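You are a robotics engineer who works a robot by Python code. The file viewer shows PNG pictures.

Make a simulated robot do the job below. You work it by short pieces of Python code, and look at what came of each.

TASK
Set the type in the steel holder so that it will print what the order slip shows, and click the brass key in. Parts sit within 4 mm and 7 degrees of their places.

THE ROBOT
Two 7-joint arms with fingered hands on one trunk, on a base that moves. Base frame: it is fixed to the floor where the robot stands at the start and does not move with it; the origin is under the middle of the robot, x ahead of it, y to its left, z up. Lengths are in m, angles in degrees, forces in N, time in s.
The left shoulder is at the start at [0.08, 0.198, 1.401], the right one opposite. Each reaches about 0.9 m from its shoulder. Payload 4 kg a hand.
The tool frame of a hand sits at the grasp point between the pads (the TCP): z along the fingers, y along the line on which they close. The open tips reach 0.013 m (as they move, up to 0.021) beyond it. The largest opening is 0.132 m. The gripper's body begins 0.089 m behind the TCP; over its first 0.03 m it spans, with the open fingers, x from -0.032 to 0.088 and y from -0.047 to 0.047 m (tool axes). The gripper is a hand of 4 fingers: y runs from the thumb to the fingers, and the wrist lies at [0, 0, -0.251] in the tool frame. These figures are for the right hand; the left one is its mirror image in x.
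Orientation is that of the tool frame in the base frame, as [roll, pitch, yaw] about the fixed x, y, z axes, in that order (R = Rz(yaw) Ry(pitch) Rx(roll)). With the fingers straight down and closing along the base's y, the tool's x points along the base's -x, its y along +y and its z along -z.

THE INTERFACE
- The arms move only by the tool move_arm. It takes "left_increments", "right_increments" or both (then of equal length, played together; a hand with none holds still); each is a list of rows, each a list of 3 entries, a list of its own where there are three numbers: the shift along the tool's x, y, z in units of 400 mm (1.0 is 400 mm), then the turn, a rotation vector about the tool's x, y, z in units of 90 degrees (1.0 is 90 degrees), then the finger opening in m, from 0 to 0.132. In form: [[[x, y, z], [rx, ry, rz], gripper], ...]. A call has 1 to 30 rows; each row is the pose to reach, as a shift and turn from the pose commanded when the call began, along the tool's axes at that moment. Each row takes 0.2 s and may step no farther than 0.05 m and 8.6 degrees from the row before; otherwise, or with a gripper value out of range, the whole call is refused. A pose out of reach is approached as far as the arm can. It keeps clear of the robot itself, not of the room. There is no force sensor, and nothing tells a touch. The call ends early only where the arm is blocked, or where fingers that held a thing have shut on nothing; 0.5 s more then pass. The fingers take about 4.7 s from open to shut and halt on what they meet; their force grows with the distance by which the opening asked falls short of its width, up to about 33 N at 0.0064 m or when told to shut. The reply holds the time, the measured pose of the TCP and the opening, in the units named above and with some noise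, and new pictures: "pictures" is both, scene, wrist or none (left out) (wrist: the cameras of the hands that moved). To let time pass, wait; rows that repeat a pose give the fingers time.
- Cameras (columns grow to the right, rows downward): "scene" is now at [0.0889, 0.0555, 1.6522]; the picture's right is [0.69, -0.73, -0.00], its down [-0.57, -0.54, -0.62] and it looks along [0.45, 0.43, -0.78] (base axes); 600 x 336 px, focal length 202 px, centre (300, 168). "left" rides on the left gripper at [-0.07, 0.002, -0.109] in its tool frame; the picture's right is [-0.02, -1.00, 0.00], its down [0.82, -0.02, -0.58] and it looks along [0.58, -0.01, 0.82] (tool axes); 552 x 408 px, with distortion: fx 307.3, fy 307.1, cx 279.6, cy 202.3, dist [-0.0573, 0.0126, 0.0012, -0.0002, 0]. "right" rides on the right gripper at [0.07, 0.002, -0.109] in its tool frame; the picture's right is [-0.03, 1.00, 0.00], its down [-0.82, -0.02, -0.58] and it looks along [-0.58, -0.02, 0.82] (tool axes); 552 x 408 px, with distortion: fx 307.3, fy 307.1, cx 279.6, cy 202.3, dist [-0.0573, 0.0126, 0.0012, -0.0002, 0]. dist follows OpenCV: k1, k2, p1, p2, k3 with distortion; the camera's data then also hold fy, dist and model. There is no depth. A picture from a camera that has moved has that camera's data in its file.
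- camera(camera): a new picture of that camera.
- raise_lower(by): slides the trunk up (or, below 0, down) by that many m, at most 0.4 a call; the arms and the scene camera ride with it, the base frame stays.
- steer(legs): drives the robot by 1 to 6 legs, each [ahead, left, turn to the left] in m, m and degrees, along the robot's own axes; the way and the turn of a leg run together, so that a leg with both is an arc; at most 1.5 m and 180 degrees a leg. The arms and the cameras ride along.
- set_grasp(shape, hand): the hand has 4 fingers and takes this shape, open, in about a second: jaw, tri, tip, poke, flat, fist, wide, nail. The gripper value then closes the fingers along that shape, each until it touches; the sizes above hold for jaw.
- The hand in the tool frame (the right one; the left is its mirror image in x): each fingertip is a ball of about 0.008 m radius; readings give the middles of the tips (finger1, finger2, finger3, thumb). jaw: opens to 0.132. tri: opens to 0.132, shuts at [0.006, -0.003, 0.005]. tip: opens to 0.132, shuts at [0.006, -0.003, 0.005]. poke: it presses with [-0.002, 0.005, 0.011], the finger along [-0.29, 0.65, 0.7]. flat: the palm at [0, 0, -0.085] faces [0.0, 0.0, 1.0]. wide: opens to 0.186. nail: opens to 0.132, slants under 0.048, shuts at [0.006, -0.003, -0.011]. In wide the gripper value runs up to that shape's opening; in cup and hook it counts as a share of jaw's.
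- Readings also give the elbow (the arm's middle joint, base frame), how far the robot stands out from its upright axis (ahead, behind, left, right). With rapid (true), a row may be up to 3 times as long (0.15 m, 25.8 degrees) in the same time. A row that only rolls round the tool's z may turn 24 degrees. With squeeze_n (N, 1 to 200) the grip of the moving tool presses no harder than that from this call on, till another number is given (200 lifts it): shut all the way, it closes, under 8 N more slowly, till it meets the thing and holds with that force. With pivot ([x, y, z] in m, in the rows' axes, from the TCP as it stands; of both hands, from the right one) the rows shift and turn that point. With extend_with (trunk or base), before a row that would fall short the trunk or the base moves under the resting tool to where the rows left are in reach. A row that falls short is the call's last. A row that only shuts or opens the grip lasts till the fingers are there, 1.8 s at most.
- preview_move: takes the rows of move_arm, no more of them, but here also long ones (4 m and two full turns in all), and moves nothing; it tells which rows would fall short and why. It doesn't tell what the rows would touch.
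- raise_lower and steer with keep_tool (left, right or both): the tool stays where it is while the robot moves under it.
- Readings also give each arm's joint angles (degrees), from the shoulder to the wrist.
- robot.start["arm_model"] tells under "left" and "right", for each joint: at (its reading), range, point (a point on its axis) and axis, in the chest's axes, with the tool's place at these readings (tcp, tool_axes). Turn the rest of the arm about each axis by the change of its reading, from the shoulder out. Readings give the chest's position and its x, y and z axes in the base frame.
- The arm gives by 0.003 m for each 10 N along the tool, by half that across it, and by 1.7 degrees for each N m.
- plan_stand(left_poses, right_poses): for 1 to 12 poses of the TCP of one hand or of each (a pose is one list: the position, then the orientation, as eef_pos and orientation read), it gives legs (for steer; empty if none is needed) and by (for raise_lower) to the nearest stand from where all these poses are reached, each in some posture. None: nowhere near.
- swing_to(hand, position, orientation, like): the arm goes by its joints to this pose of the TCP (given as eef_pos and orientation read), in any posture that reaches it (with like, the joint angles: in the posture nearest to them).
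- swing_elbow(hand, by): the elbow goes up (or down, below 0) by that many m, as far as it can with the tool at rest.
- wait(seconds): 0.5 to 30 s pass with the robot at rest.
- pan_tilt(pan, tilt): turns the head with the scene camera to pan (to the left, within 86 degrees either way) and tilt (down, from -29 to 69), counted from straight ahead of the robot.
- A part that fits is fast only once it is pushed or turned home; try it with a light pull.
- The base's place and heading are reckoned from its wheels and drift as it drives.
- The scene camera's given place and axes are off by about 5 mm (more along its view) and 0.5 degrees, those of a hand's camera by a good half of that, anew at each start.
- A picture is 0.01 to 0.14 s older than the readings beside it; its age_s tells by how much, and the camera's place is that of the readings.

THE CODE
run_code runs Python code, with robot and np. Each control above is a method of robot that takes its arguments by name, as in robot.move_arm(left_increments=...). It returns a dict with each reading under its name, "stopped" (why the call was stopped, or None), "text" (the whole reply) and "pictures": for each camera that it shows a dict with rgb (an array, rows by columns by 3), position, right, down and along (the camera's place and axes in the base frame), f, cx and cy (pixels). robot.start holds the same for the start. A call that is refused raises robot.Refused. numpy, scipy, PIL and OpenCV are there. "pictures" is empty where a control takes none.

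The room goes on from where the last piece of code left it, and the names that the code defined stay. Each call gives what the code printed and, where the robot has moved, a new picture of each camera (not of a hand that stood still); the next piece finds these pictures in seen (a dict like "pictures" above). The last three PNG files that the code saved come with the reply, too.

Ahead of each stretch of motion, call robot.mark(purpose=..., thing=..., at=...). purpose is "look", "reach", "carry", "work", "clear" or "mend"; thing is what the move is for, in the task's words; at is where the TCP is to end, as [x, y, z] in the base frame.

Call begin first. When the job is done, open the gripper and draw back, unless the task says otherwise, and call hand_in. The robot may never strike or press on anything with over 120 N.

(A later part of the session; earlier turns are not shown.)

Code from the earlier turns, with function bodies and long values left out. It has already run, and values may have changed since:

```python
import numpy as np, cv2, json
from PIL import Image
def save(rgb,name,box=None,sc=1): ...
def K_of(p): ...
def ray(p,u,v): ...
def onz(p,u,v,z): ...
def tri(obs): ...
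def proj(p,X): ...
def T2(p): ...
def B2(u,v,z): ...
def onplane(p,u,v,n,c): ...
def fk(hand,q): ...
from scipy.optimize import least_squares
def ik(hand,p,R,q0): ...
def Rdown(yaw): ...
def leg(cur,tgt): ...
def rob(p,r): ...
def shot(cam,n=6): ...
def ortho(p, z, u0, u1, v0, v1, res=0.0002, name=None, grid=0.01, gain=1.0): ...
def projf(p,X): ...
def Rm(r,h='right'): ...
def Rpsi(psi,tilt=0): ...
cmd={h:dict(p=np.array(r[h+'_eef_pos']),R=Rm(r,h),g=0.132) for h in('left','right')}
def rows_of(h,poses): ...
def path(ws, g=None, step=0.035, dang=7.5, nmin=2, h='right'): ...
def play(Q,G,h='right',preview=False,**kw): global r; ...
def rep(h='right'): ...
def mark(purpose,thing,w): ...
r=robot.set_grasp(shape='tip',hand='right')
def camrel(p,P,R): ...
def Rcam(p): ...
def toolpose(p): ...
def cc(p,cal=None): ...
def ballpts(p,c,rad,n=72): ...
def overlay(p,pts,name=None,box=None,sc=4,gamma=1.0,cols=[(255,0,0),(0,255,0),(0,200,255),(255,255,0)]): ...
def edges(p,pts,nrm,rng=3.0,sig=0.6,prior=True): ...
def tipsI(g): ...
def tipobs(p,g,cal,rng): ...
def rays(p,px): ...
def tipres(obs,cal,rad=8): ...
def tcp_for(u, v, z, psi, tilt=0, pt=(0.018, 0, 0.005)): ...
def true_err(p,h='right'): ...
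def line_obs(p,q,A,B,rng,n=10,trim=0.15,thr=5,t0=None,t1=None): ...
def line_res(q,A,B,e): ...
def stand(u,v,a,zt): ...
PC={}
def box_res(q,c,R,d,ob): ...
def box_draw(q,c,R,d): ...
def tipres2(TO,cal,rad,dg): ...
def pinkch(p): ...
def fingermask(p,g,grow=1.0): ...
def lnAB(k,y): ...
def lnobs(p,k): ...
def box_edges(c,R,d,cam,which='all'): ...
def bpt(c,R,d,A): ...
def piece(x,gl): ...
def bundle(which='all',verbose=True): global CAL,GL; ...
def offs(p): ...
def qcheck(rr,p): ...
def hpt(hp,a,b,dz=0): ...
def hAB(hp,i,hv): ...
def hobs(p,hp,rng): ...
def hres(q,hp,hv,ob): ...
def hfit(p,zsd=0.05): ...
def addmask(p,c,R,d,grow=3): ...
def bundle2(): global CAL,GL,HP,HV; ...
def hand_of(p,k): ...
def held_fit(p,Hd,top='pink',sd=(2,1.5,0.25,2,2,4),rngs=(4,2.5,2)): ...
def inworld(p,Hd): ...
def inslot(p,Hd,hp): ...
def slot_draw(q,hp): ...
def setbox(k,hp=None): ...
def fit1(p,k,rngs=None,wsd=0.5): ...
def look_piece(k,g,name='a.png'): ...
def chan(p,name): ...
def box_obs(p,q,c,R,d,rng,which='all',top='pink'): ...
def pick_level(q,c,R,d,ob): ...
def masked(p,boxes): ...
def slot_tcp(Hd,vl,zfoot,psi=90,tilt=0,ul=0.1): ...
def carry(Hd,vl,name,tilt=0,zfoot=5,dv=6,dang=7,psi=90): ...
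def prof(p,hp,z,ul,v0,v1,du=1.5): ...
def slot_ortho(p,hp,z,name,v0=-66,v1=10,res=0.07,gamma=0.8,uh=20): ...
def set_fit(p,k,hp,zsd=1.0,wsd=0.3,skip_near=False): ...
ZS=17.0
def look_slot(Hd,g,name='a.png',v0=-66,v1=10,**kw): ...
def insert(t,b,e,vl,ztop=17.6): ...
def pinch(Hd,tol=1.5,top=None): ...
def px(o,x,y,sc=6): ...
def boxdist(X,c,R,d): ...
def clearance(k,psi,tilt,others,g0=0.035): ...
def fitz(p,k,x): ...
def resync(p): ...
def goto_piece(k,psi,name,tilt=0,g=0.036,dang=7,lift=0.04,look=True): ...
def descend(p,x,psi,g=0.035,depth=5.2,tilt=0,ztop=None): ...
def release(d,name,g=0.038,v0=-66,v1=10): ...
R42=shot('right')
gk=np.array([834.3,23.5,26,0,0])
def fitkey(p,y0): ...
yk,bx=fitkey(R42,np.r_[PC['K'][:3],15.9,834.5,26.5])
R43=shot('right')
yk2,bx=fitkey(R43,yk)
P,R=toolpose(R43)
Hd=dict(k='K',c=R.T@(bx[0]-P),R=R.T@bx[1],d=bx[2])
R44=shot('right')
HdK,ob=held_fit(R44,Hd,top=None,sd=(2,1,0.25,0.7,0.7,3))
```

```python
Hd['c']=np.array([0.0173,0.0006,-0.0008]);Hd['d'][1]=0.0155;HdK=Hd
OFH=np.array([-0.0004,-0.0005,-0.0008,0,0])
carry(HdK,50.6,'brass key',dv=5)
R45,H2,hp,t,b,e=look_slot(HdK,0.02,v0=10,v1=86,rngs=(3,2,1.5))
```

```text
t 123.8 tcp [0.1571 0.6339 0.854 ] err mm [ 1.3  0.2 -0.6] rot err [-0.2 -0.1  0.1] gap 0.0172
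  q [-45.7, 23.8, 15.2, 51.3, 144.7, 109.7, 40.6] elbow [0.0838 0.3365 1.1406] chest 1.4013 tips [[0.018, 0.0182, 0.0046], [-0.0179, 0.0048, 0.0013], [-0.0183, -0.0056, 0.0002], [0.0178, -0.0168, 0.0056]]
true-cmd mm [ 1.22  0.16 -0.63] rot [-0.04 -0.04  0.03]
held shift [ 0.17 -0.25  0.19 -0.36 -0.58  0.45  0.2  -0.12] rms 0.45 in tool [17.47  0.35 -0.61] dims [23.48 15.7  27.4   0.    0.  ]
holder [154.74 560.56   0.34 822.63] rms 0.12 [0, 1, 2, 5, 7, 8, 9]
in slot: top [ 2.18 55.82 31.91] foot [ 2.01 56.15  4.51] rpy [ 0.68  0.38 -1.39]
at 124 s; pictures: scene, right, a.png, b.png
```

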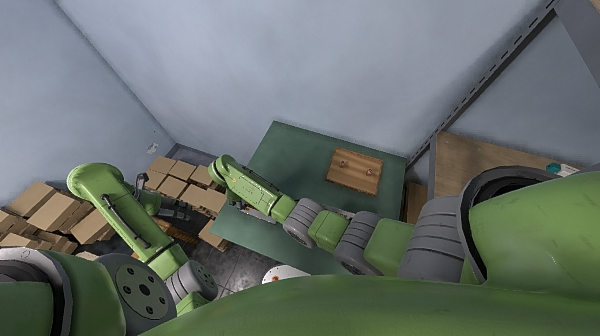

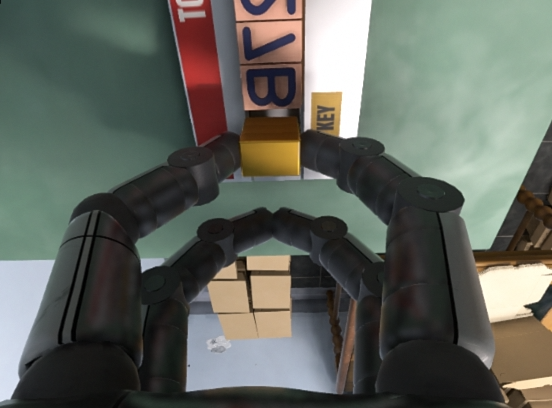

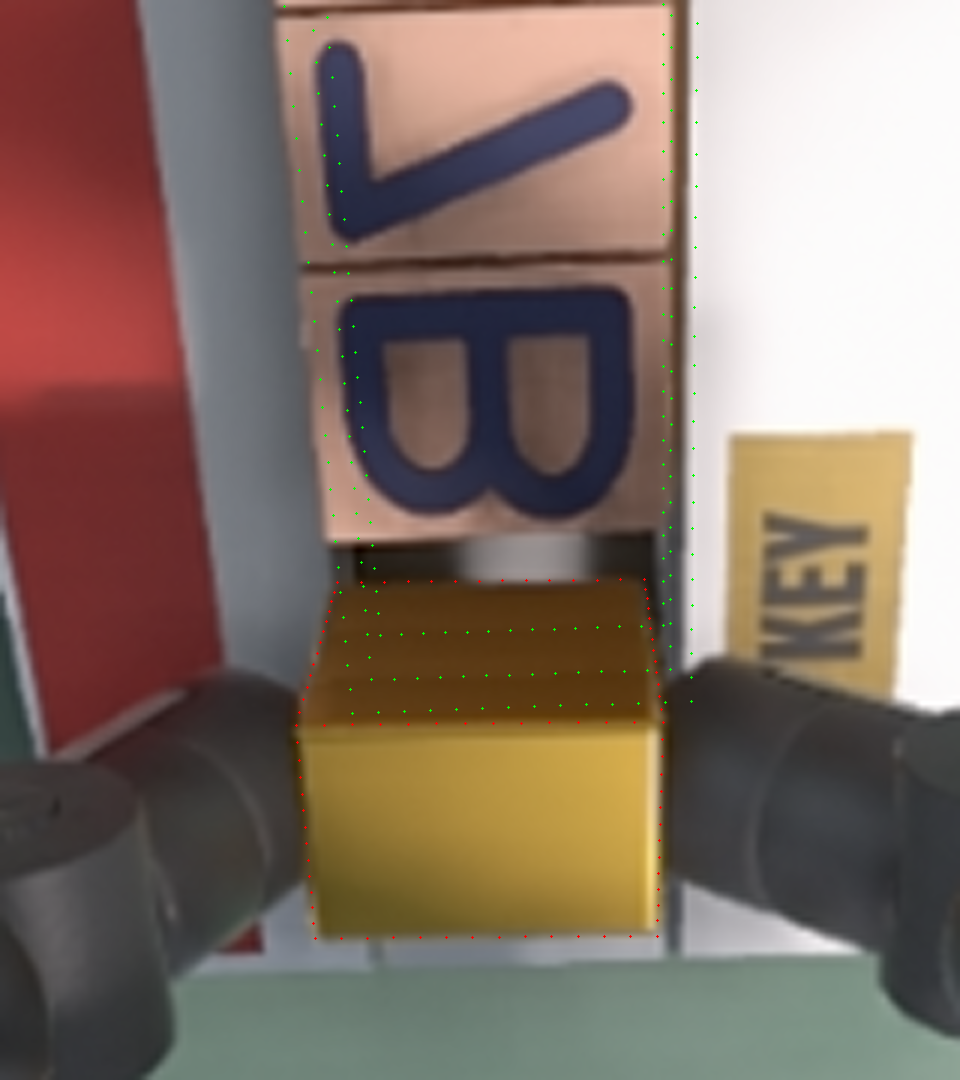

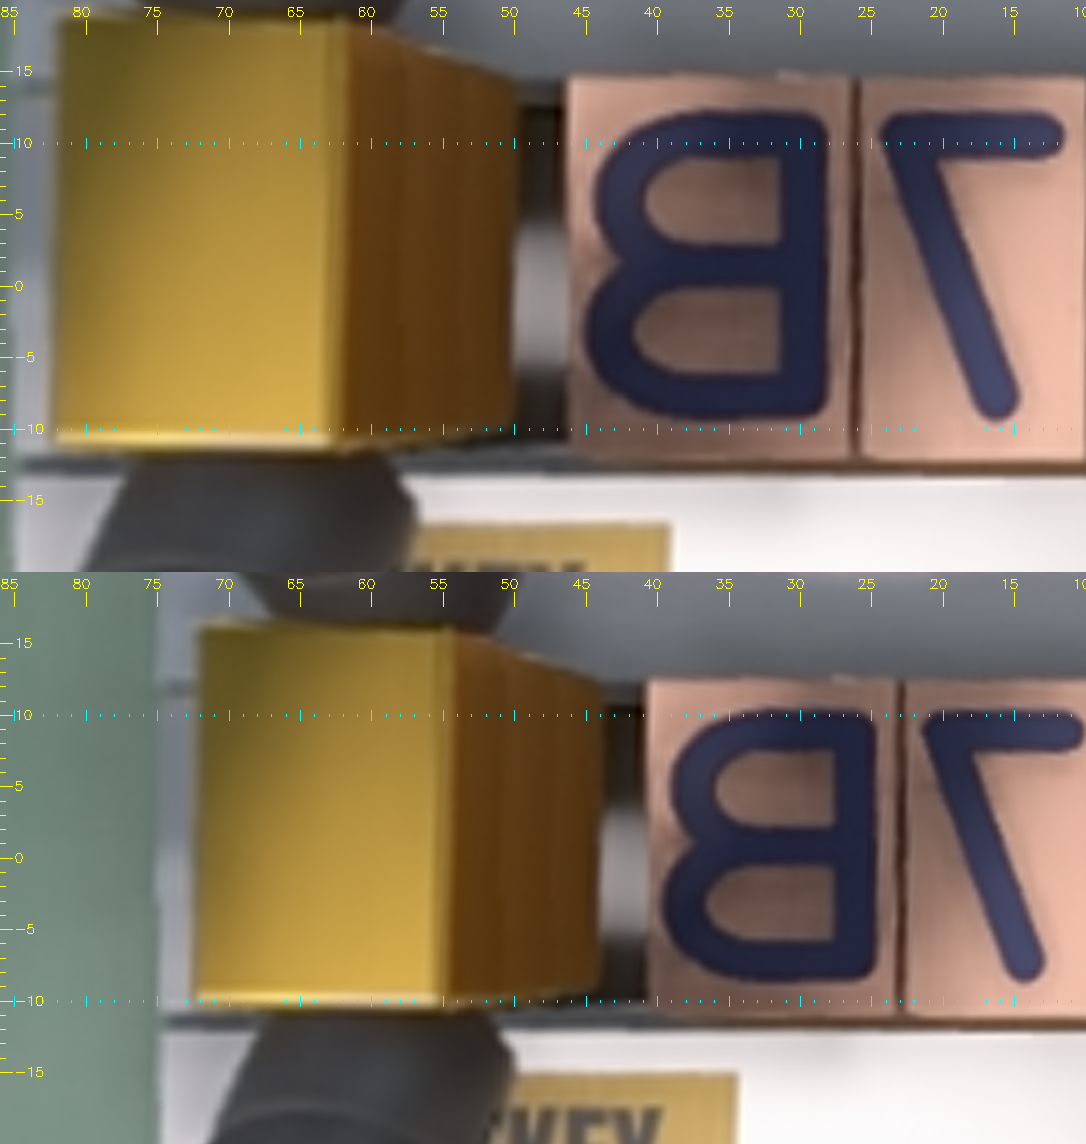

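```python
w=cmd['right']['w'];dy=1.1;du=-0.0014-0.018*np.radians(dy)
Q,G=path([w+[du,-0.0058,-0.002,dy,0],w+[du,-0.0058,-0.0105,dy,0]],step=0.004);play(Q,G)
R46,H2,hp,t,b,e=look_slot(H2,0.02,v0=10,v1=86,rngs=(3,2,1.5))
```

```text
t 125.1 tcp [0.1541 0.6285 0.8448] err mm [0.1 0.6 0.7] rot err [-0.2 -0.   0. ] gap 0.0172
  q [-45.8, 22.8, 14.9, 51.8, 145.3, 108.7, 40.0] elbow [0.0813 0.3294 1.1374] chest 1.4014 tips [[0.018, 0.0182, 0.0046], [-0.0179, 0.0048, 0.0013], [-0.0183, -0.0056, 0.0002], [0.0192, -0.0167, 0.0057]]
true-cmd mm [ 1.2  -0.16  0.3 ] rot [-0.1  0.1  0.1]
held shift [-0.41 -0.1   0.14 -0.38  0.82 -0.23 -0.75 -0.1 ] rms 0.42 in tool [17.05  0.25 -0.47] dims [23.37 14.95 27.4   0.    0.  ]
holder [155.22 560.79   0.11 822.34] rms 0.17 [0, 1, 2, 3, 5, 9]
in slot: top [ 0.11 49.89 22.54] foot [-0.27 49.75 -4.86] rpy [-0.29  0.8   0.1 ]
at 125 s; pictures: scene, right, a.png, b.png
```

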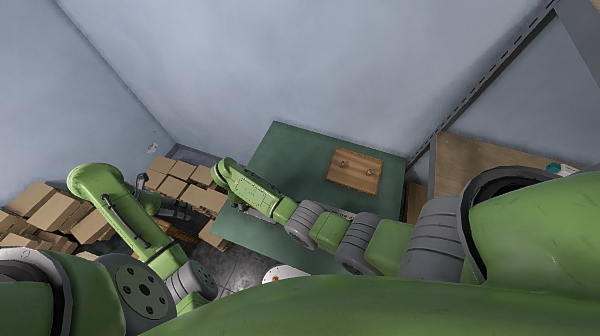

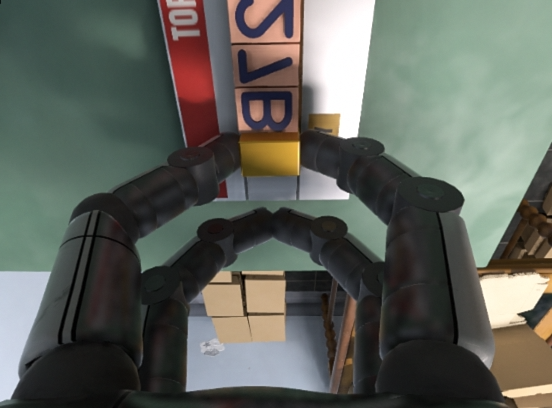

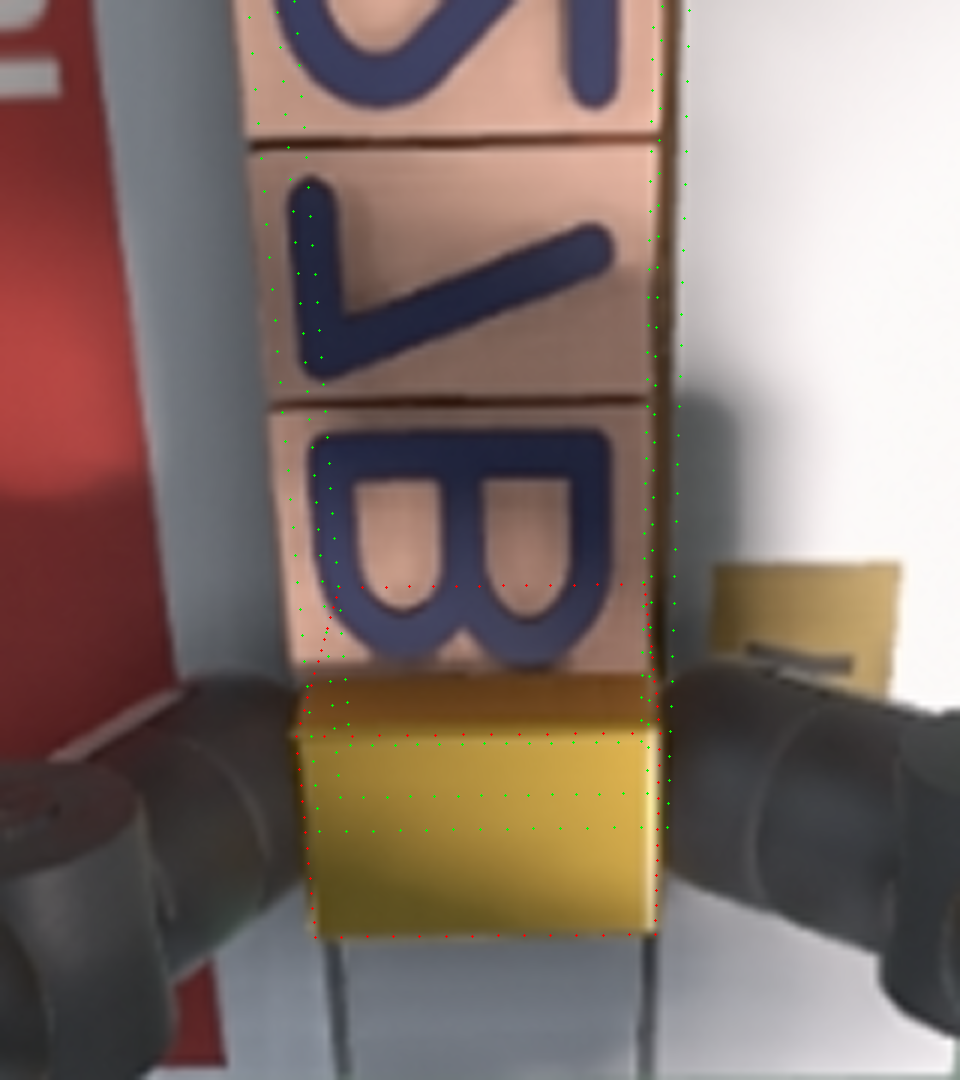

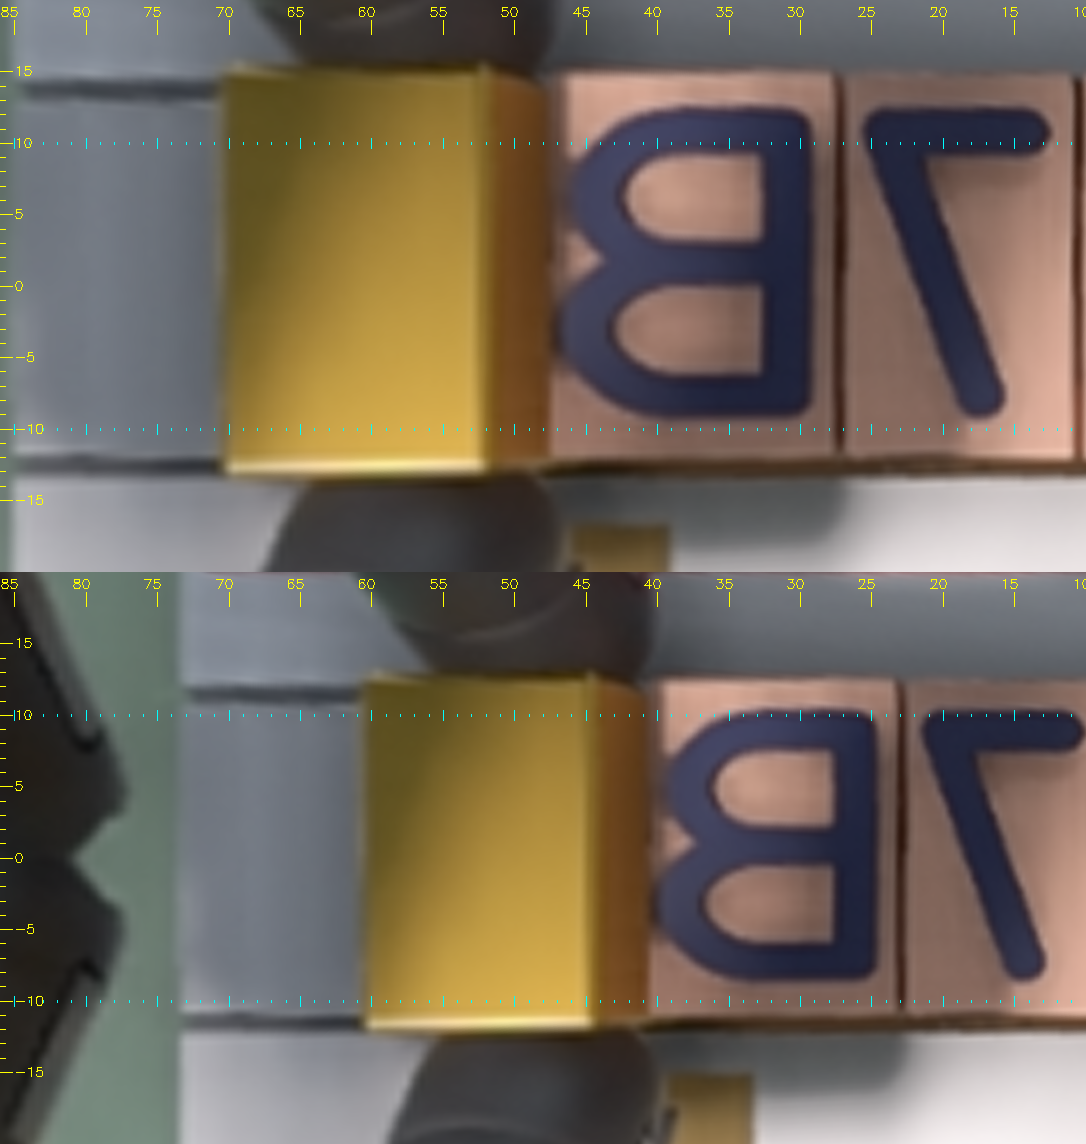

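```python
w0=cmd['right']['w'].copy()
W=w0+[0.0005,0.0008,-0.012,0,0]
mark('work','brass key',w0+[0.0005,0.0008,-0.007,0,0])
Q,G=path([W],step=0.003);play(Q,G)
R47,H3,hp,t,b,e=look_slot(H2,0.02,v0=10,v1=86,rngs=(4,2.5,1.5),sd=(1,1,1.5,0.5,0.5,2))
```

```text
t 126.5 tcp [0.1539 0.6285 0.8362] err mm [-0.6 -0.1  4.1] rot err [0.1 0.  0. ] gap 0.0173
  q [-45.9, 24.6, 13.2, 49.8, 146.3, 106.1, 41.4] elbow [0.0796 0.3345 1.1399] chest 1.4017 tips [[0.018, 0.0182, 0.0046], [-0.0179, 0.0048, 0.0013], [-0.018, -0.0052, 0.0014], [0.0201, -0.016, 0.0049]]
true-cmd mm [-0.29  0.27  4.26] rot [ 0.07  0.22 -0.  ]
held shift [ 0.11  0.13  0.06 -0.09 -0.1   1.72  0.23 -0.01] rms 0.62 in tool [17.17  0.39 -0.41] dims [23.36 15.18 27.4   0.    0.  ]
holder [154.29 560.48   0.27 821.44] rms 0.15 [0, 1, 2, 3, 9]
in slot: top [ 0.1  51.31 15.37] foot [ -0.25  51.17 -12.02] rpy [-0.31  0.72 -1.68]
at 127 s; pictures: scene, right, a.png, b.png
```

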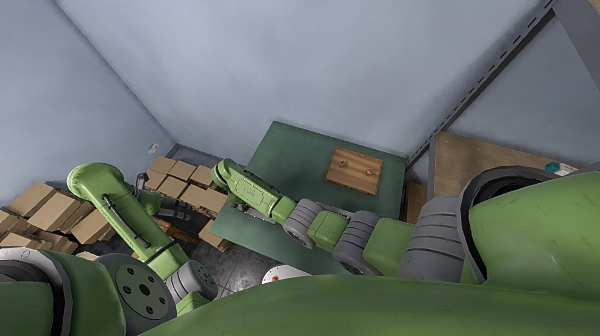

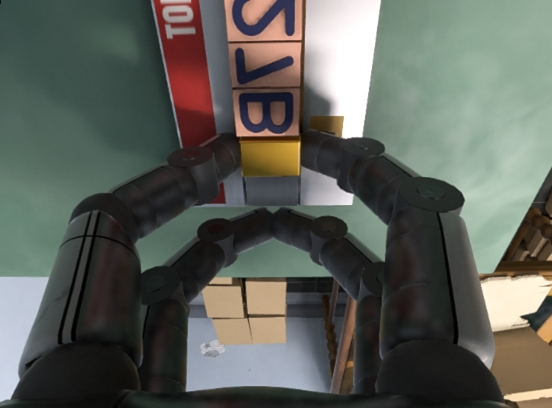

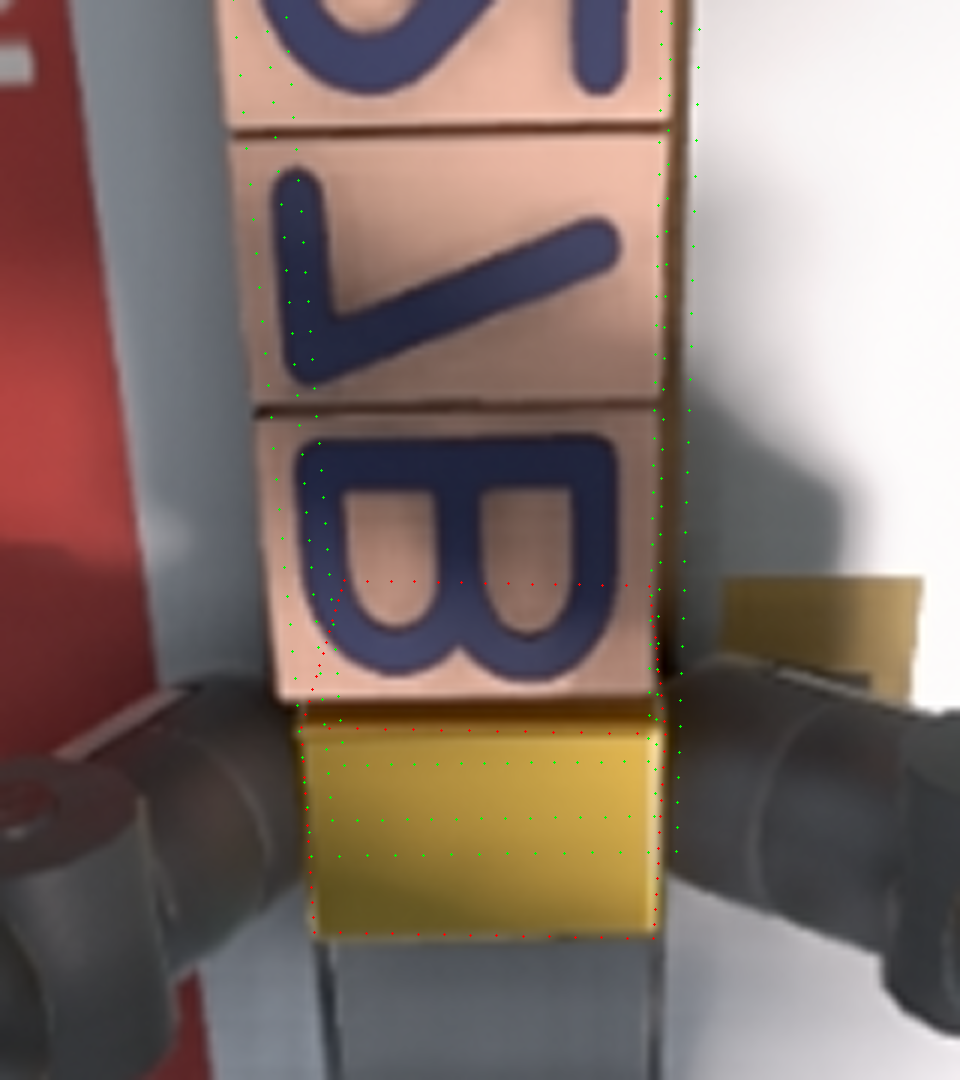

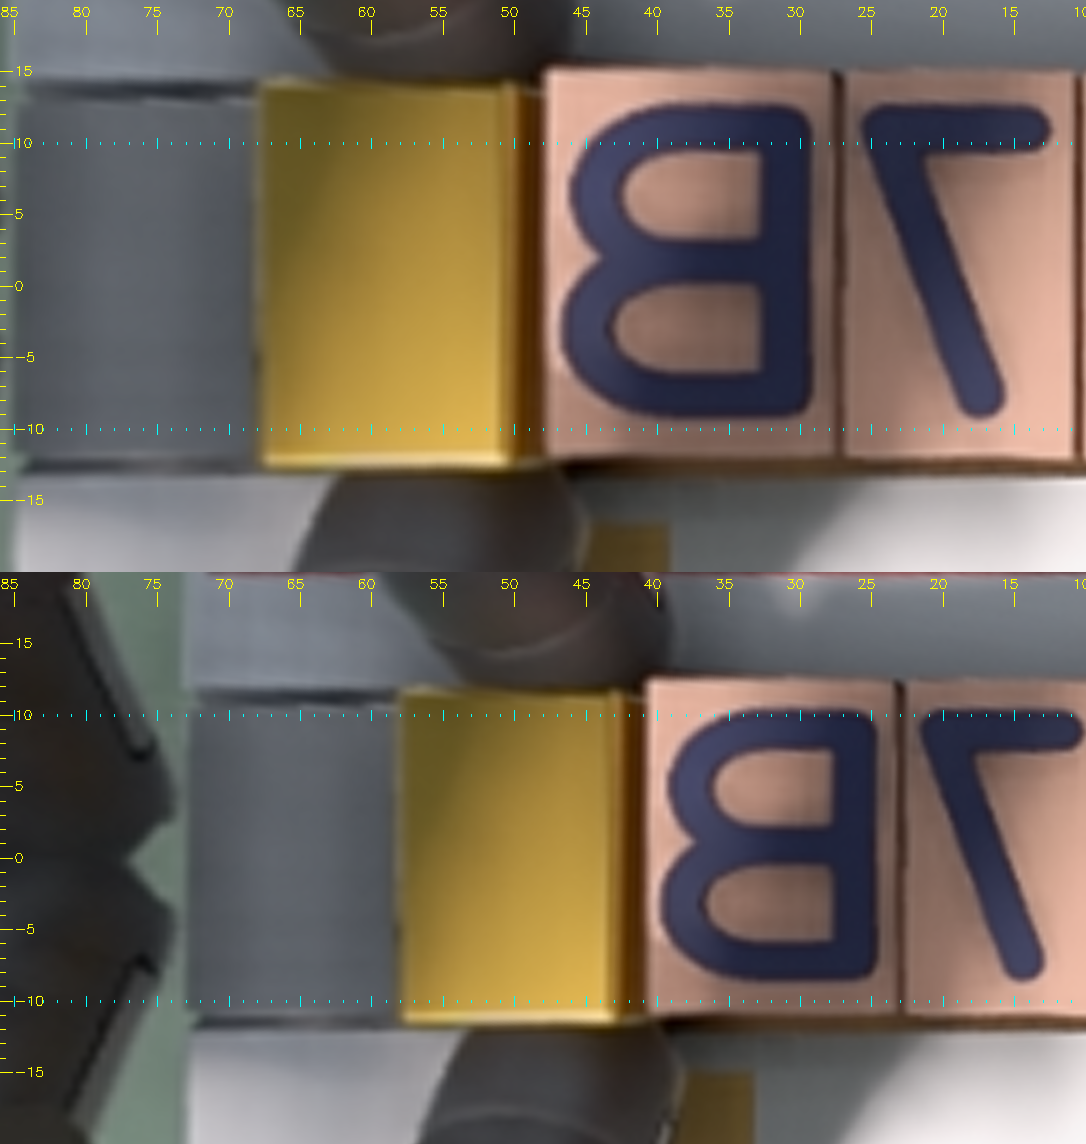

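```python
w=cmd['right']['w'].copy();print(w)
Q,G=path([w+[0,0,-0.003,0,0]],step=0.002);play(Q,G)
R48,H4,hp48,t48,b,e=look_slot(H2,0.02,v0=10,v1=86,rngs=(3,2,1.5),sd=(1,1,1.5,0.5,0.5,1))
if not r['stopped']:
    W=w.copy();W[2]=0.8387
    mark('work','brass key',W)
    Q,G=path([W],step=0.003);play(Q,G)
    R49,H5,hp49,t49,b,e=look_slot(H2,0.02,v0=10,v1=86,rngs=(3,2,1.5),sd=(1,1,1.5,0.5,0.5,1))
    Image.fromarray(np.hstack([overlay(p,[],None,(225,20,315,215),4,0.8) for p in(R47,R48,R49)])).save('a.png')
    Image.fromarray(np.vstack([slot_ortho(R48,hp48,ZS,None,10,86),slot_ortho(R49,hp49,ZS,None,10,86)])).save('b.png')
```

```text
[ 0.1545  0.6287  0.8321 91.1     0.    ]
t 127.2 tcp [0.1541 0.6289 0.8361] err mm [-0.4  0.2  7. ] rot err [0.2 0.  0.1] gap 0.0173
  q [-45.9, 24.9, 12.9, 49.5, 146.4, 105.9, 41.6] elbow [0.0809 0.3354 1.1371] chest 1.4018 tips [[0.0186, 0.0168, 0.0041], [-0.0179, 0.0048, 0.0013], [-0.018, -0.0052, 0.0014], [0.0201, -0.016, 0.0049]]
true-cmd mm [-0.48  0.65  8.94] rot [0.11 0.16 0.15]
held shift [ 0.38  0.26  0.02 -0.76 -0.13  0.23  0.69 -0.02] rms 0.4 in tool [17.43  0.51 -0.45] dims [23.36 15.63 27.4   0.    0.  ]
holder [153.84 560.52   0.16 823.11] rms 0.16 [0, 1, 2, 3, 9]
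in slot: top [ 0.1  51.39 15.4 ] foot [ -0.55  51.29 -11.99] rpy [-0.22  1.35 -0.24]
t 128.6 tcp [0.1559 0.6278 0.8389] err mm [ 1.5 -0.9  0.2] rot err [ 0.   0.1 -0.1] gap 0.0172
  q [-45.8, 23.4, 14.0, 51.0, 146.0, 107.1, 40.7] elbow [0.0831 0.3312 1.1353] chest 1.4009 tips [[0.0183, 0.0172, 0.0048], [-0.0179, 0.0048, 0.0013], [-0.018, -0.0052, 0.0014], [0.0176, -0.016, 0.0049]]
true-cmd mm [ 0.68 -0.95 -0.2 ] rot [-0.1   0.08  0.01]
held shift [-0.37  0.14  0.08 -0.44  0.31 -1.01 -0.16 -0.  ] rms 0.4 in tool [16.68  0.4  -0.39] dims [23.37 14.79 27.4   0.    0.  ]
holder [155.08 560.39   0.17 822.11] rms 0.15 [0, 1, 2, 3, 5, 9]
in slot: top [ 0.17 50.68 16.81] foot [ -0.41  50.39 -10.58] rpy [-0.58  1.24  1.13]
at 129 s; pictures: scene, a.png, b.png
```

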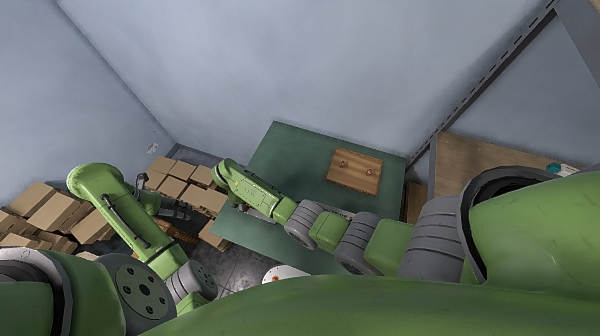

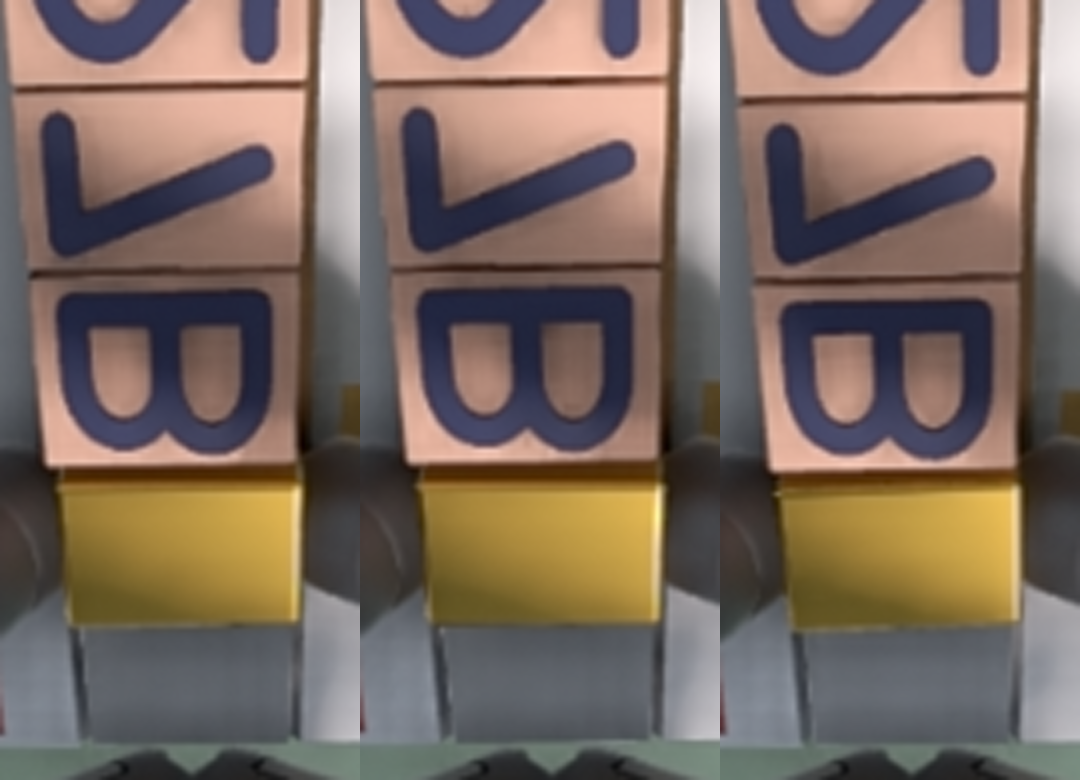

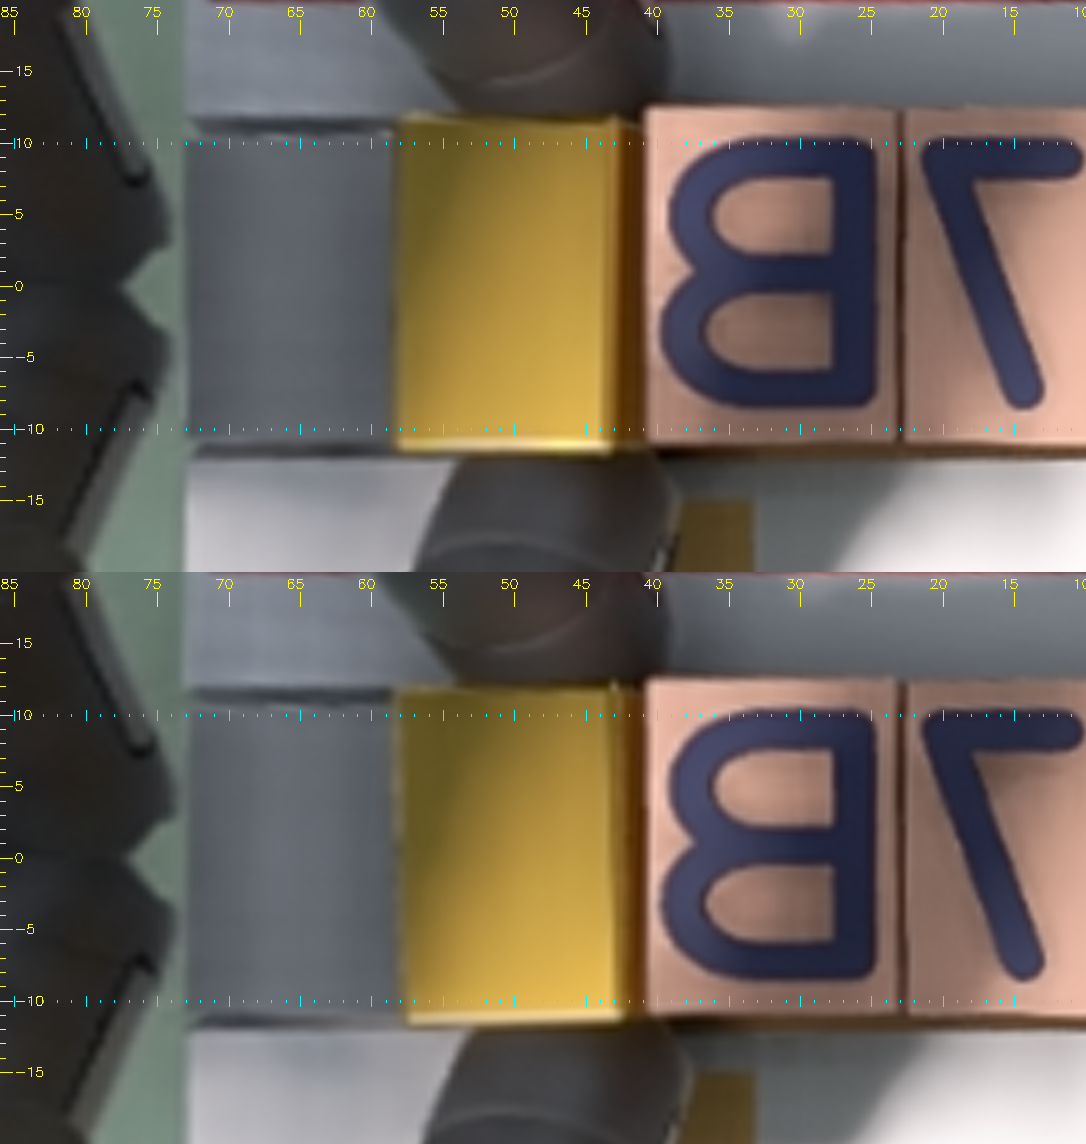

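```python
W=cmd['right']['w']+[0,0,0.0025,0,0]
mark('work','brass key',W)
Q,G=path([W],step=0.002);play(Q,G)
R50,H6,hp50,t50,b,e=look_slot(H2,0.02,v0=10,v1=86,rngs=(3,2,1.5),sd=(1,1,1.5,0.5,0.5,1))
Image.fromarray(np.hstack([overlay(p,[],None,(225,20,315,215),4,0.8) for p in(R48,R49,R50)])).save('a.png')
Image.fromarray(np.vstack([slot_ortho(R48,hp48,ZS,None,10,86),slot_ortho(R50,hp50,ZS,None,10,86)])).save('b.png')
```

```text
t 129.3 tcp [0.1547 0.6279 0.8423] err mm [ 0.3 -0.7  1.1] rot err [ 0.   0.1 -0.1] gap 0.0172
  q [-45.8, 23.2, 14.4, 51.3, 145.7, 107.8, 40.4] elbow [0.081  0.3305 1.136 ] chest 1.4009 tips [[0.0183, 0.0172, 0.0048], [-0.0179, 0.0048, 0.0013], [-0.018, -0.0052, 0.0014], [0.0187, -0.016, 0.0046]]
true-cmd mm [ 0.01 -0.86  0.58] rot [-0.12  0.01 -0.07]
held shift [-0.19  0.3   0.63 -0.18 -0.24 -0.24 -0.21  0.  ] rms 0.45 in tool [16.87  0.55  0.16] dims [23.38 14.74 27.4   0.    0.  ]
holder [154.63 560.26   0.23 822.47] rms 0.17 [0, 1, 2, 3, 5, 9]
in slot: top [-0.12 50.71 19.16] foot [-0.6  50.72 -8.24] rpy [0.04 1.   0.39]
at 129 s; pictures: scene, a.png, b.png
```

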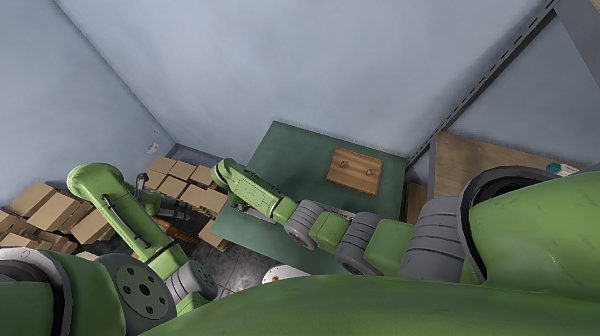

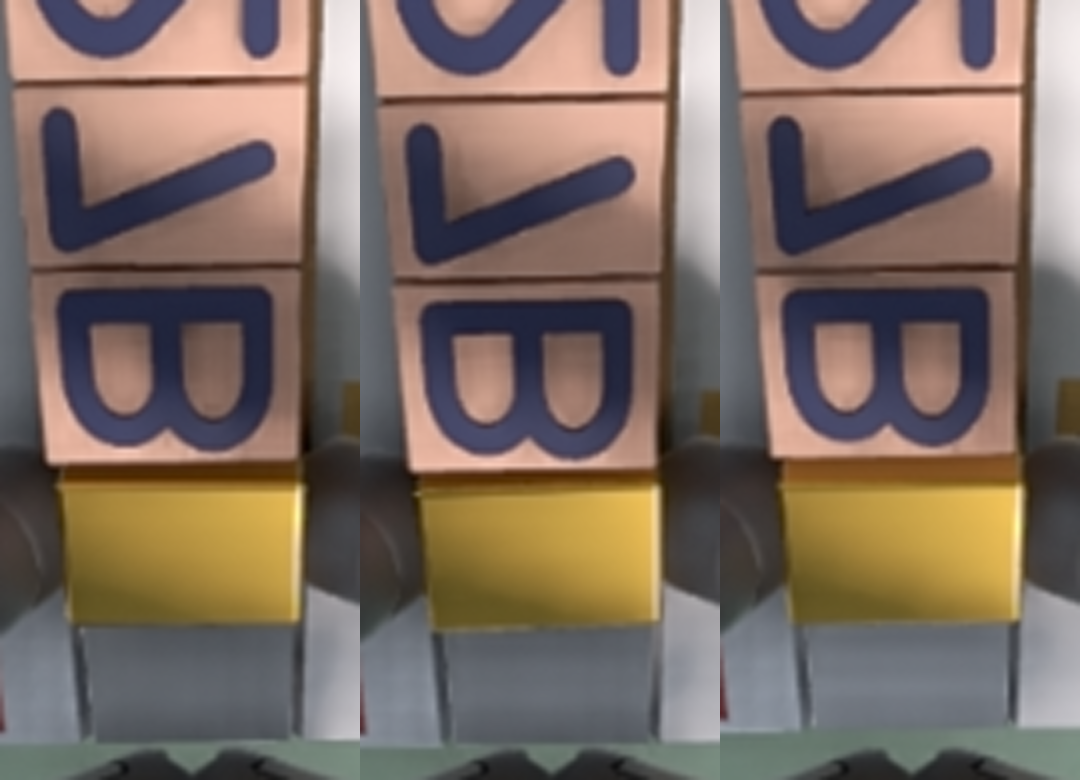

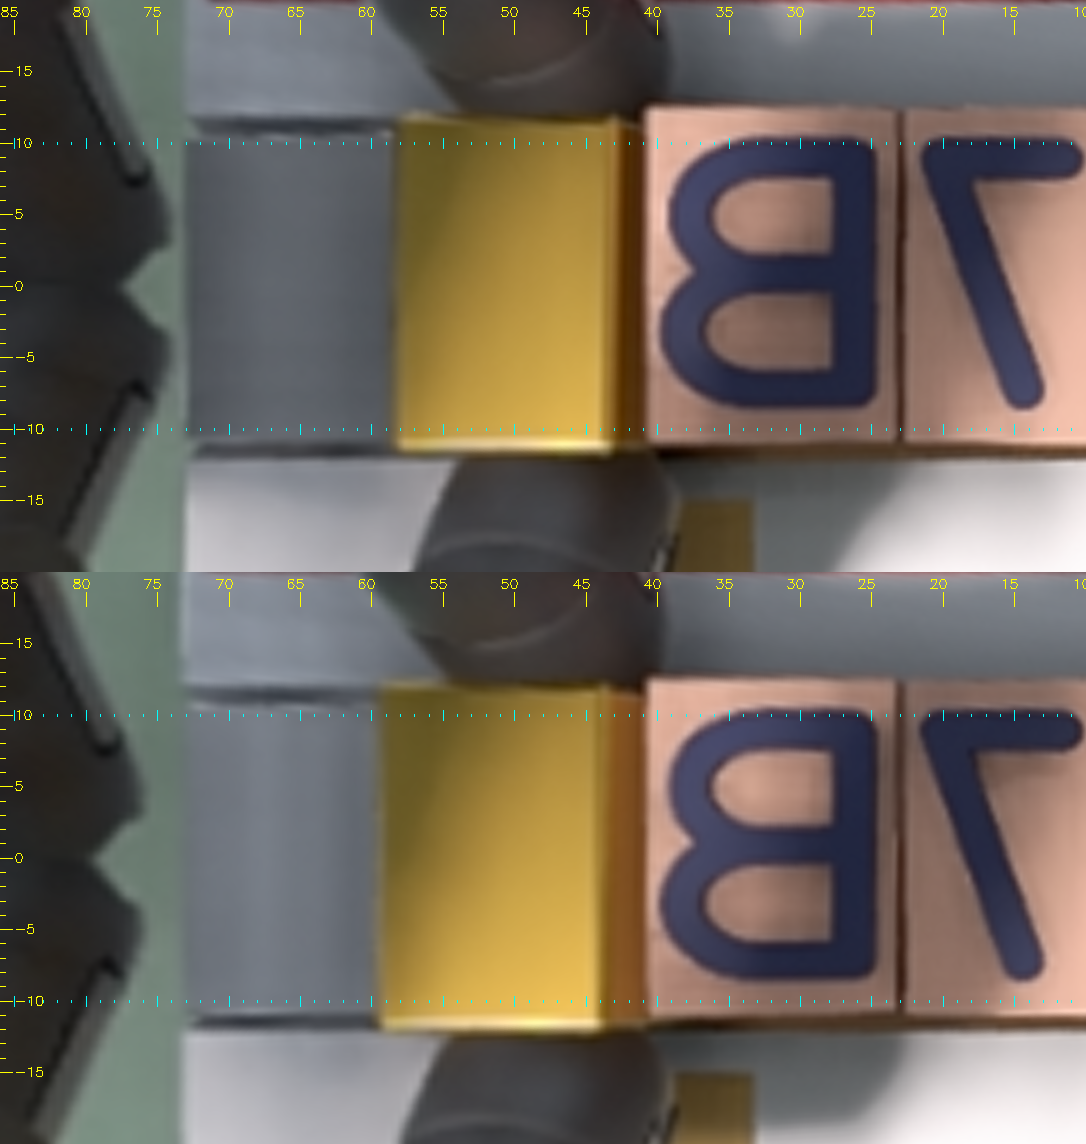

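```python
Lk=shot('left');overlay(Lk,[],'c.png',(460,0,552,100),10,0.7)
w=cmd['right']['w'].copy()
W=w+[0.0003,0.0002,0,0,0];W[2]=0.8372
mark('mend','brass key',W)
Q1,G1=path([w+[0.0003,0,0.020,0,0]],step=0.007);play(Q1,G1)
R51,H7,hp,t,b,e=look_slot(H2,0.02,v0=10,v1=86,rngs=(3,2,1.5))
```

```text
t 130.8 tcp [0.1546 0.6294 0.861 ] err mm [-0.2  0.7 -0.2] rot err [-0.1  0.  -0.1] gap 0.017
  q [-45.7, 21.8, 17.2, 53.2, 143.4, 112.5, 38.0] elbow [0.079  0.3276 1.1373] chest 1.4009 tips [[0.0183, 0.0172, 0.0048], [-0.0179, 0.0048, 0.0013], [-0.018, -0.0052, 0.0014], [0.0197, -0.0169, 0.0045]]
true-cmd mm [ 0.16  0.8  -2.11] rot [-0.14  0.09  0.08]
held shift [ 0.37  0.06 -0.09  0.22  0.77  1.95  0.19  0.06] rms 0.53 in tool [17.42  0.32 -0.55] dims [23.43 15.13 27.4   0.    0.  ]
holder [154.51 561.45   0.18 820.78] rms 0.12 [0, 1, 2, 5, 7, 8, 9]
in slot: top [ 0.6  50.63 38.89] foot [ 0.3  50.14 11.49] rpy [-1.04  0.59 -1.91]
at 131 s; pictures: scene, right, c.png, a.png, b.png
```

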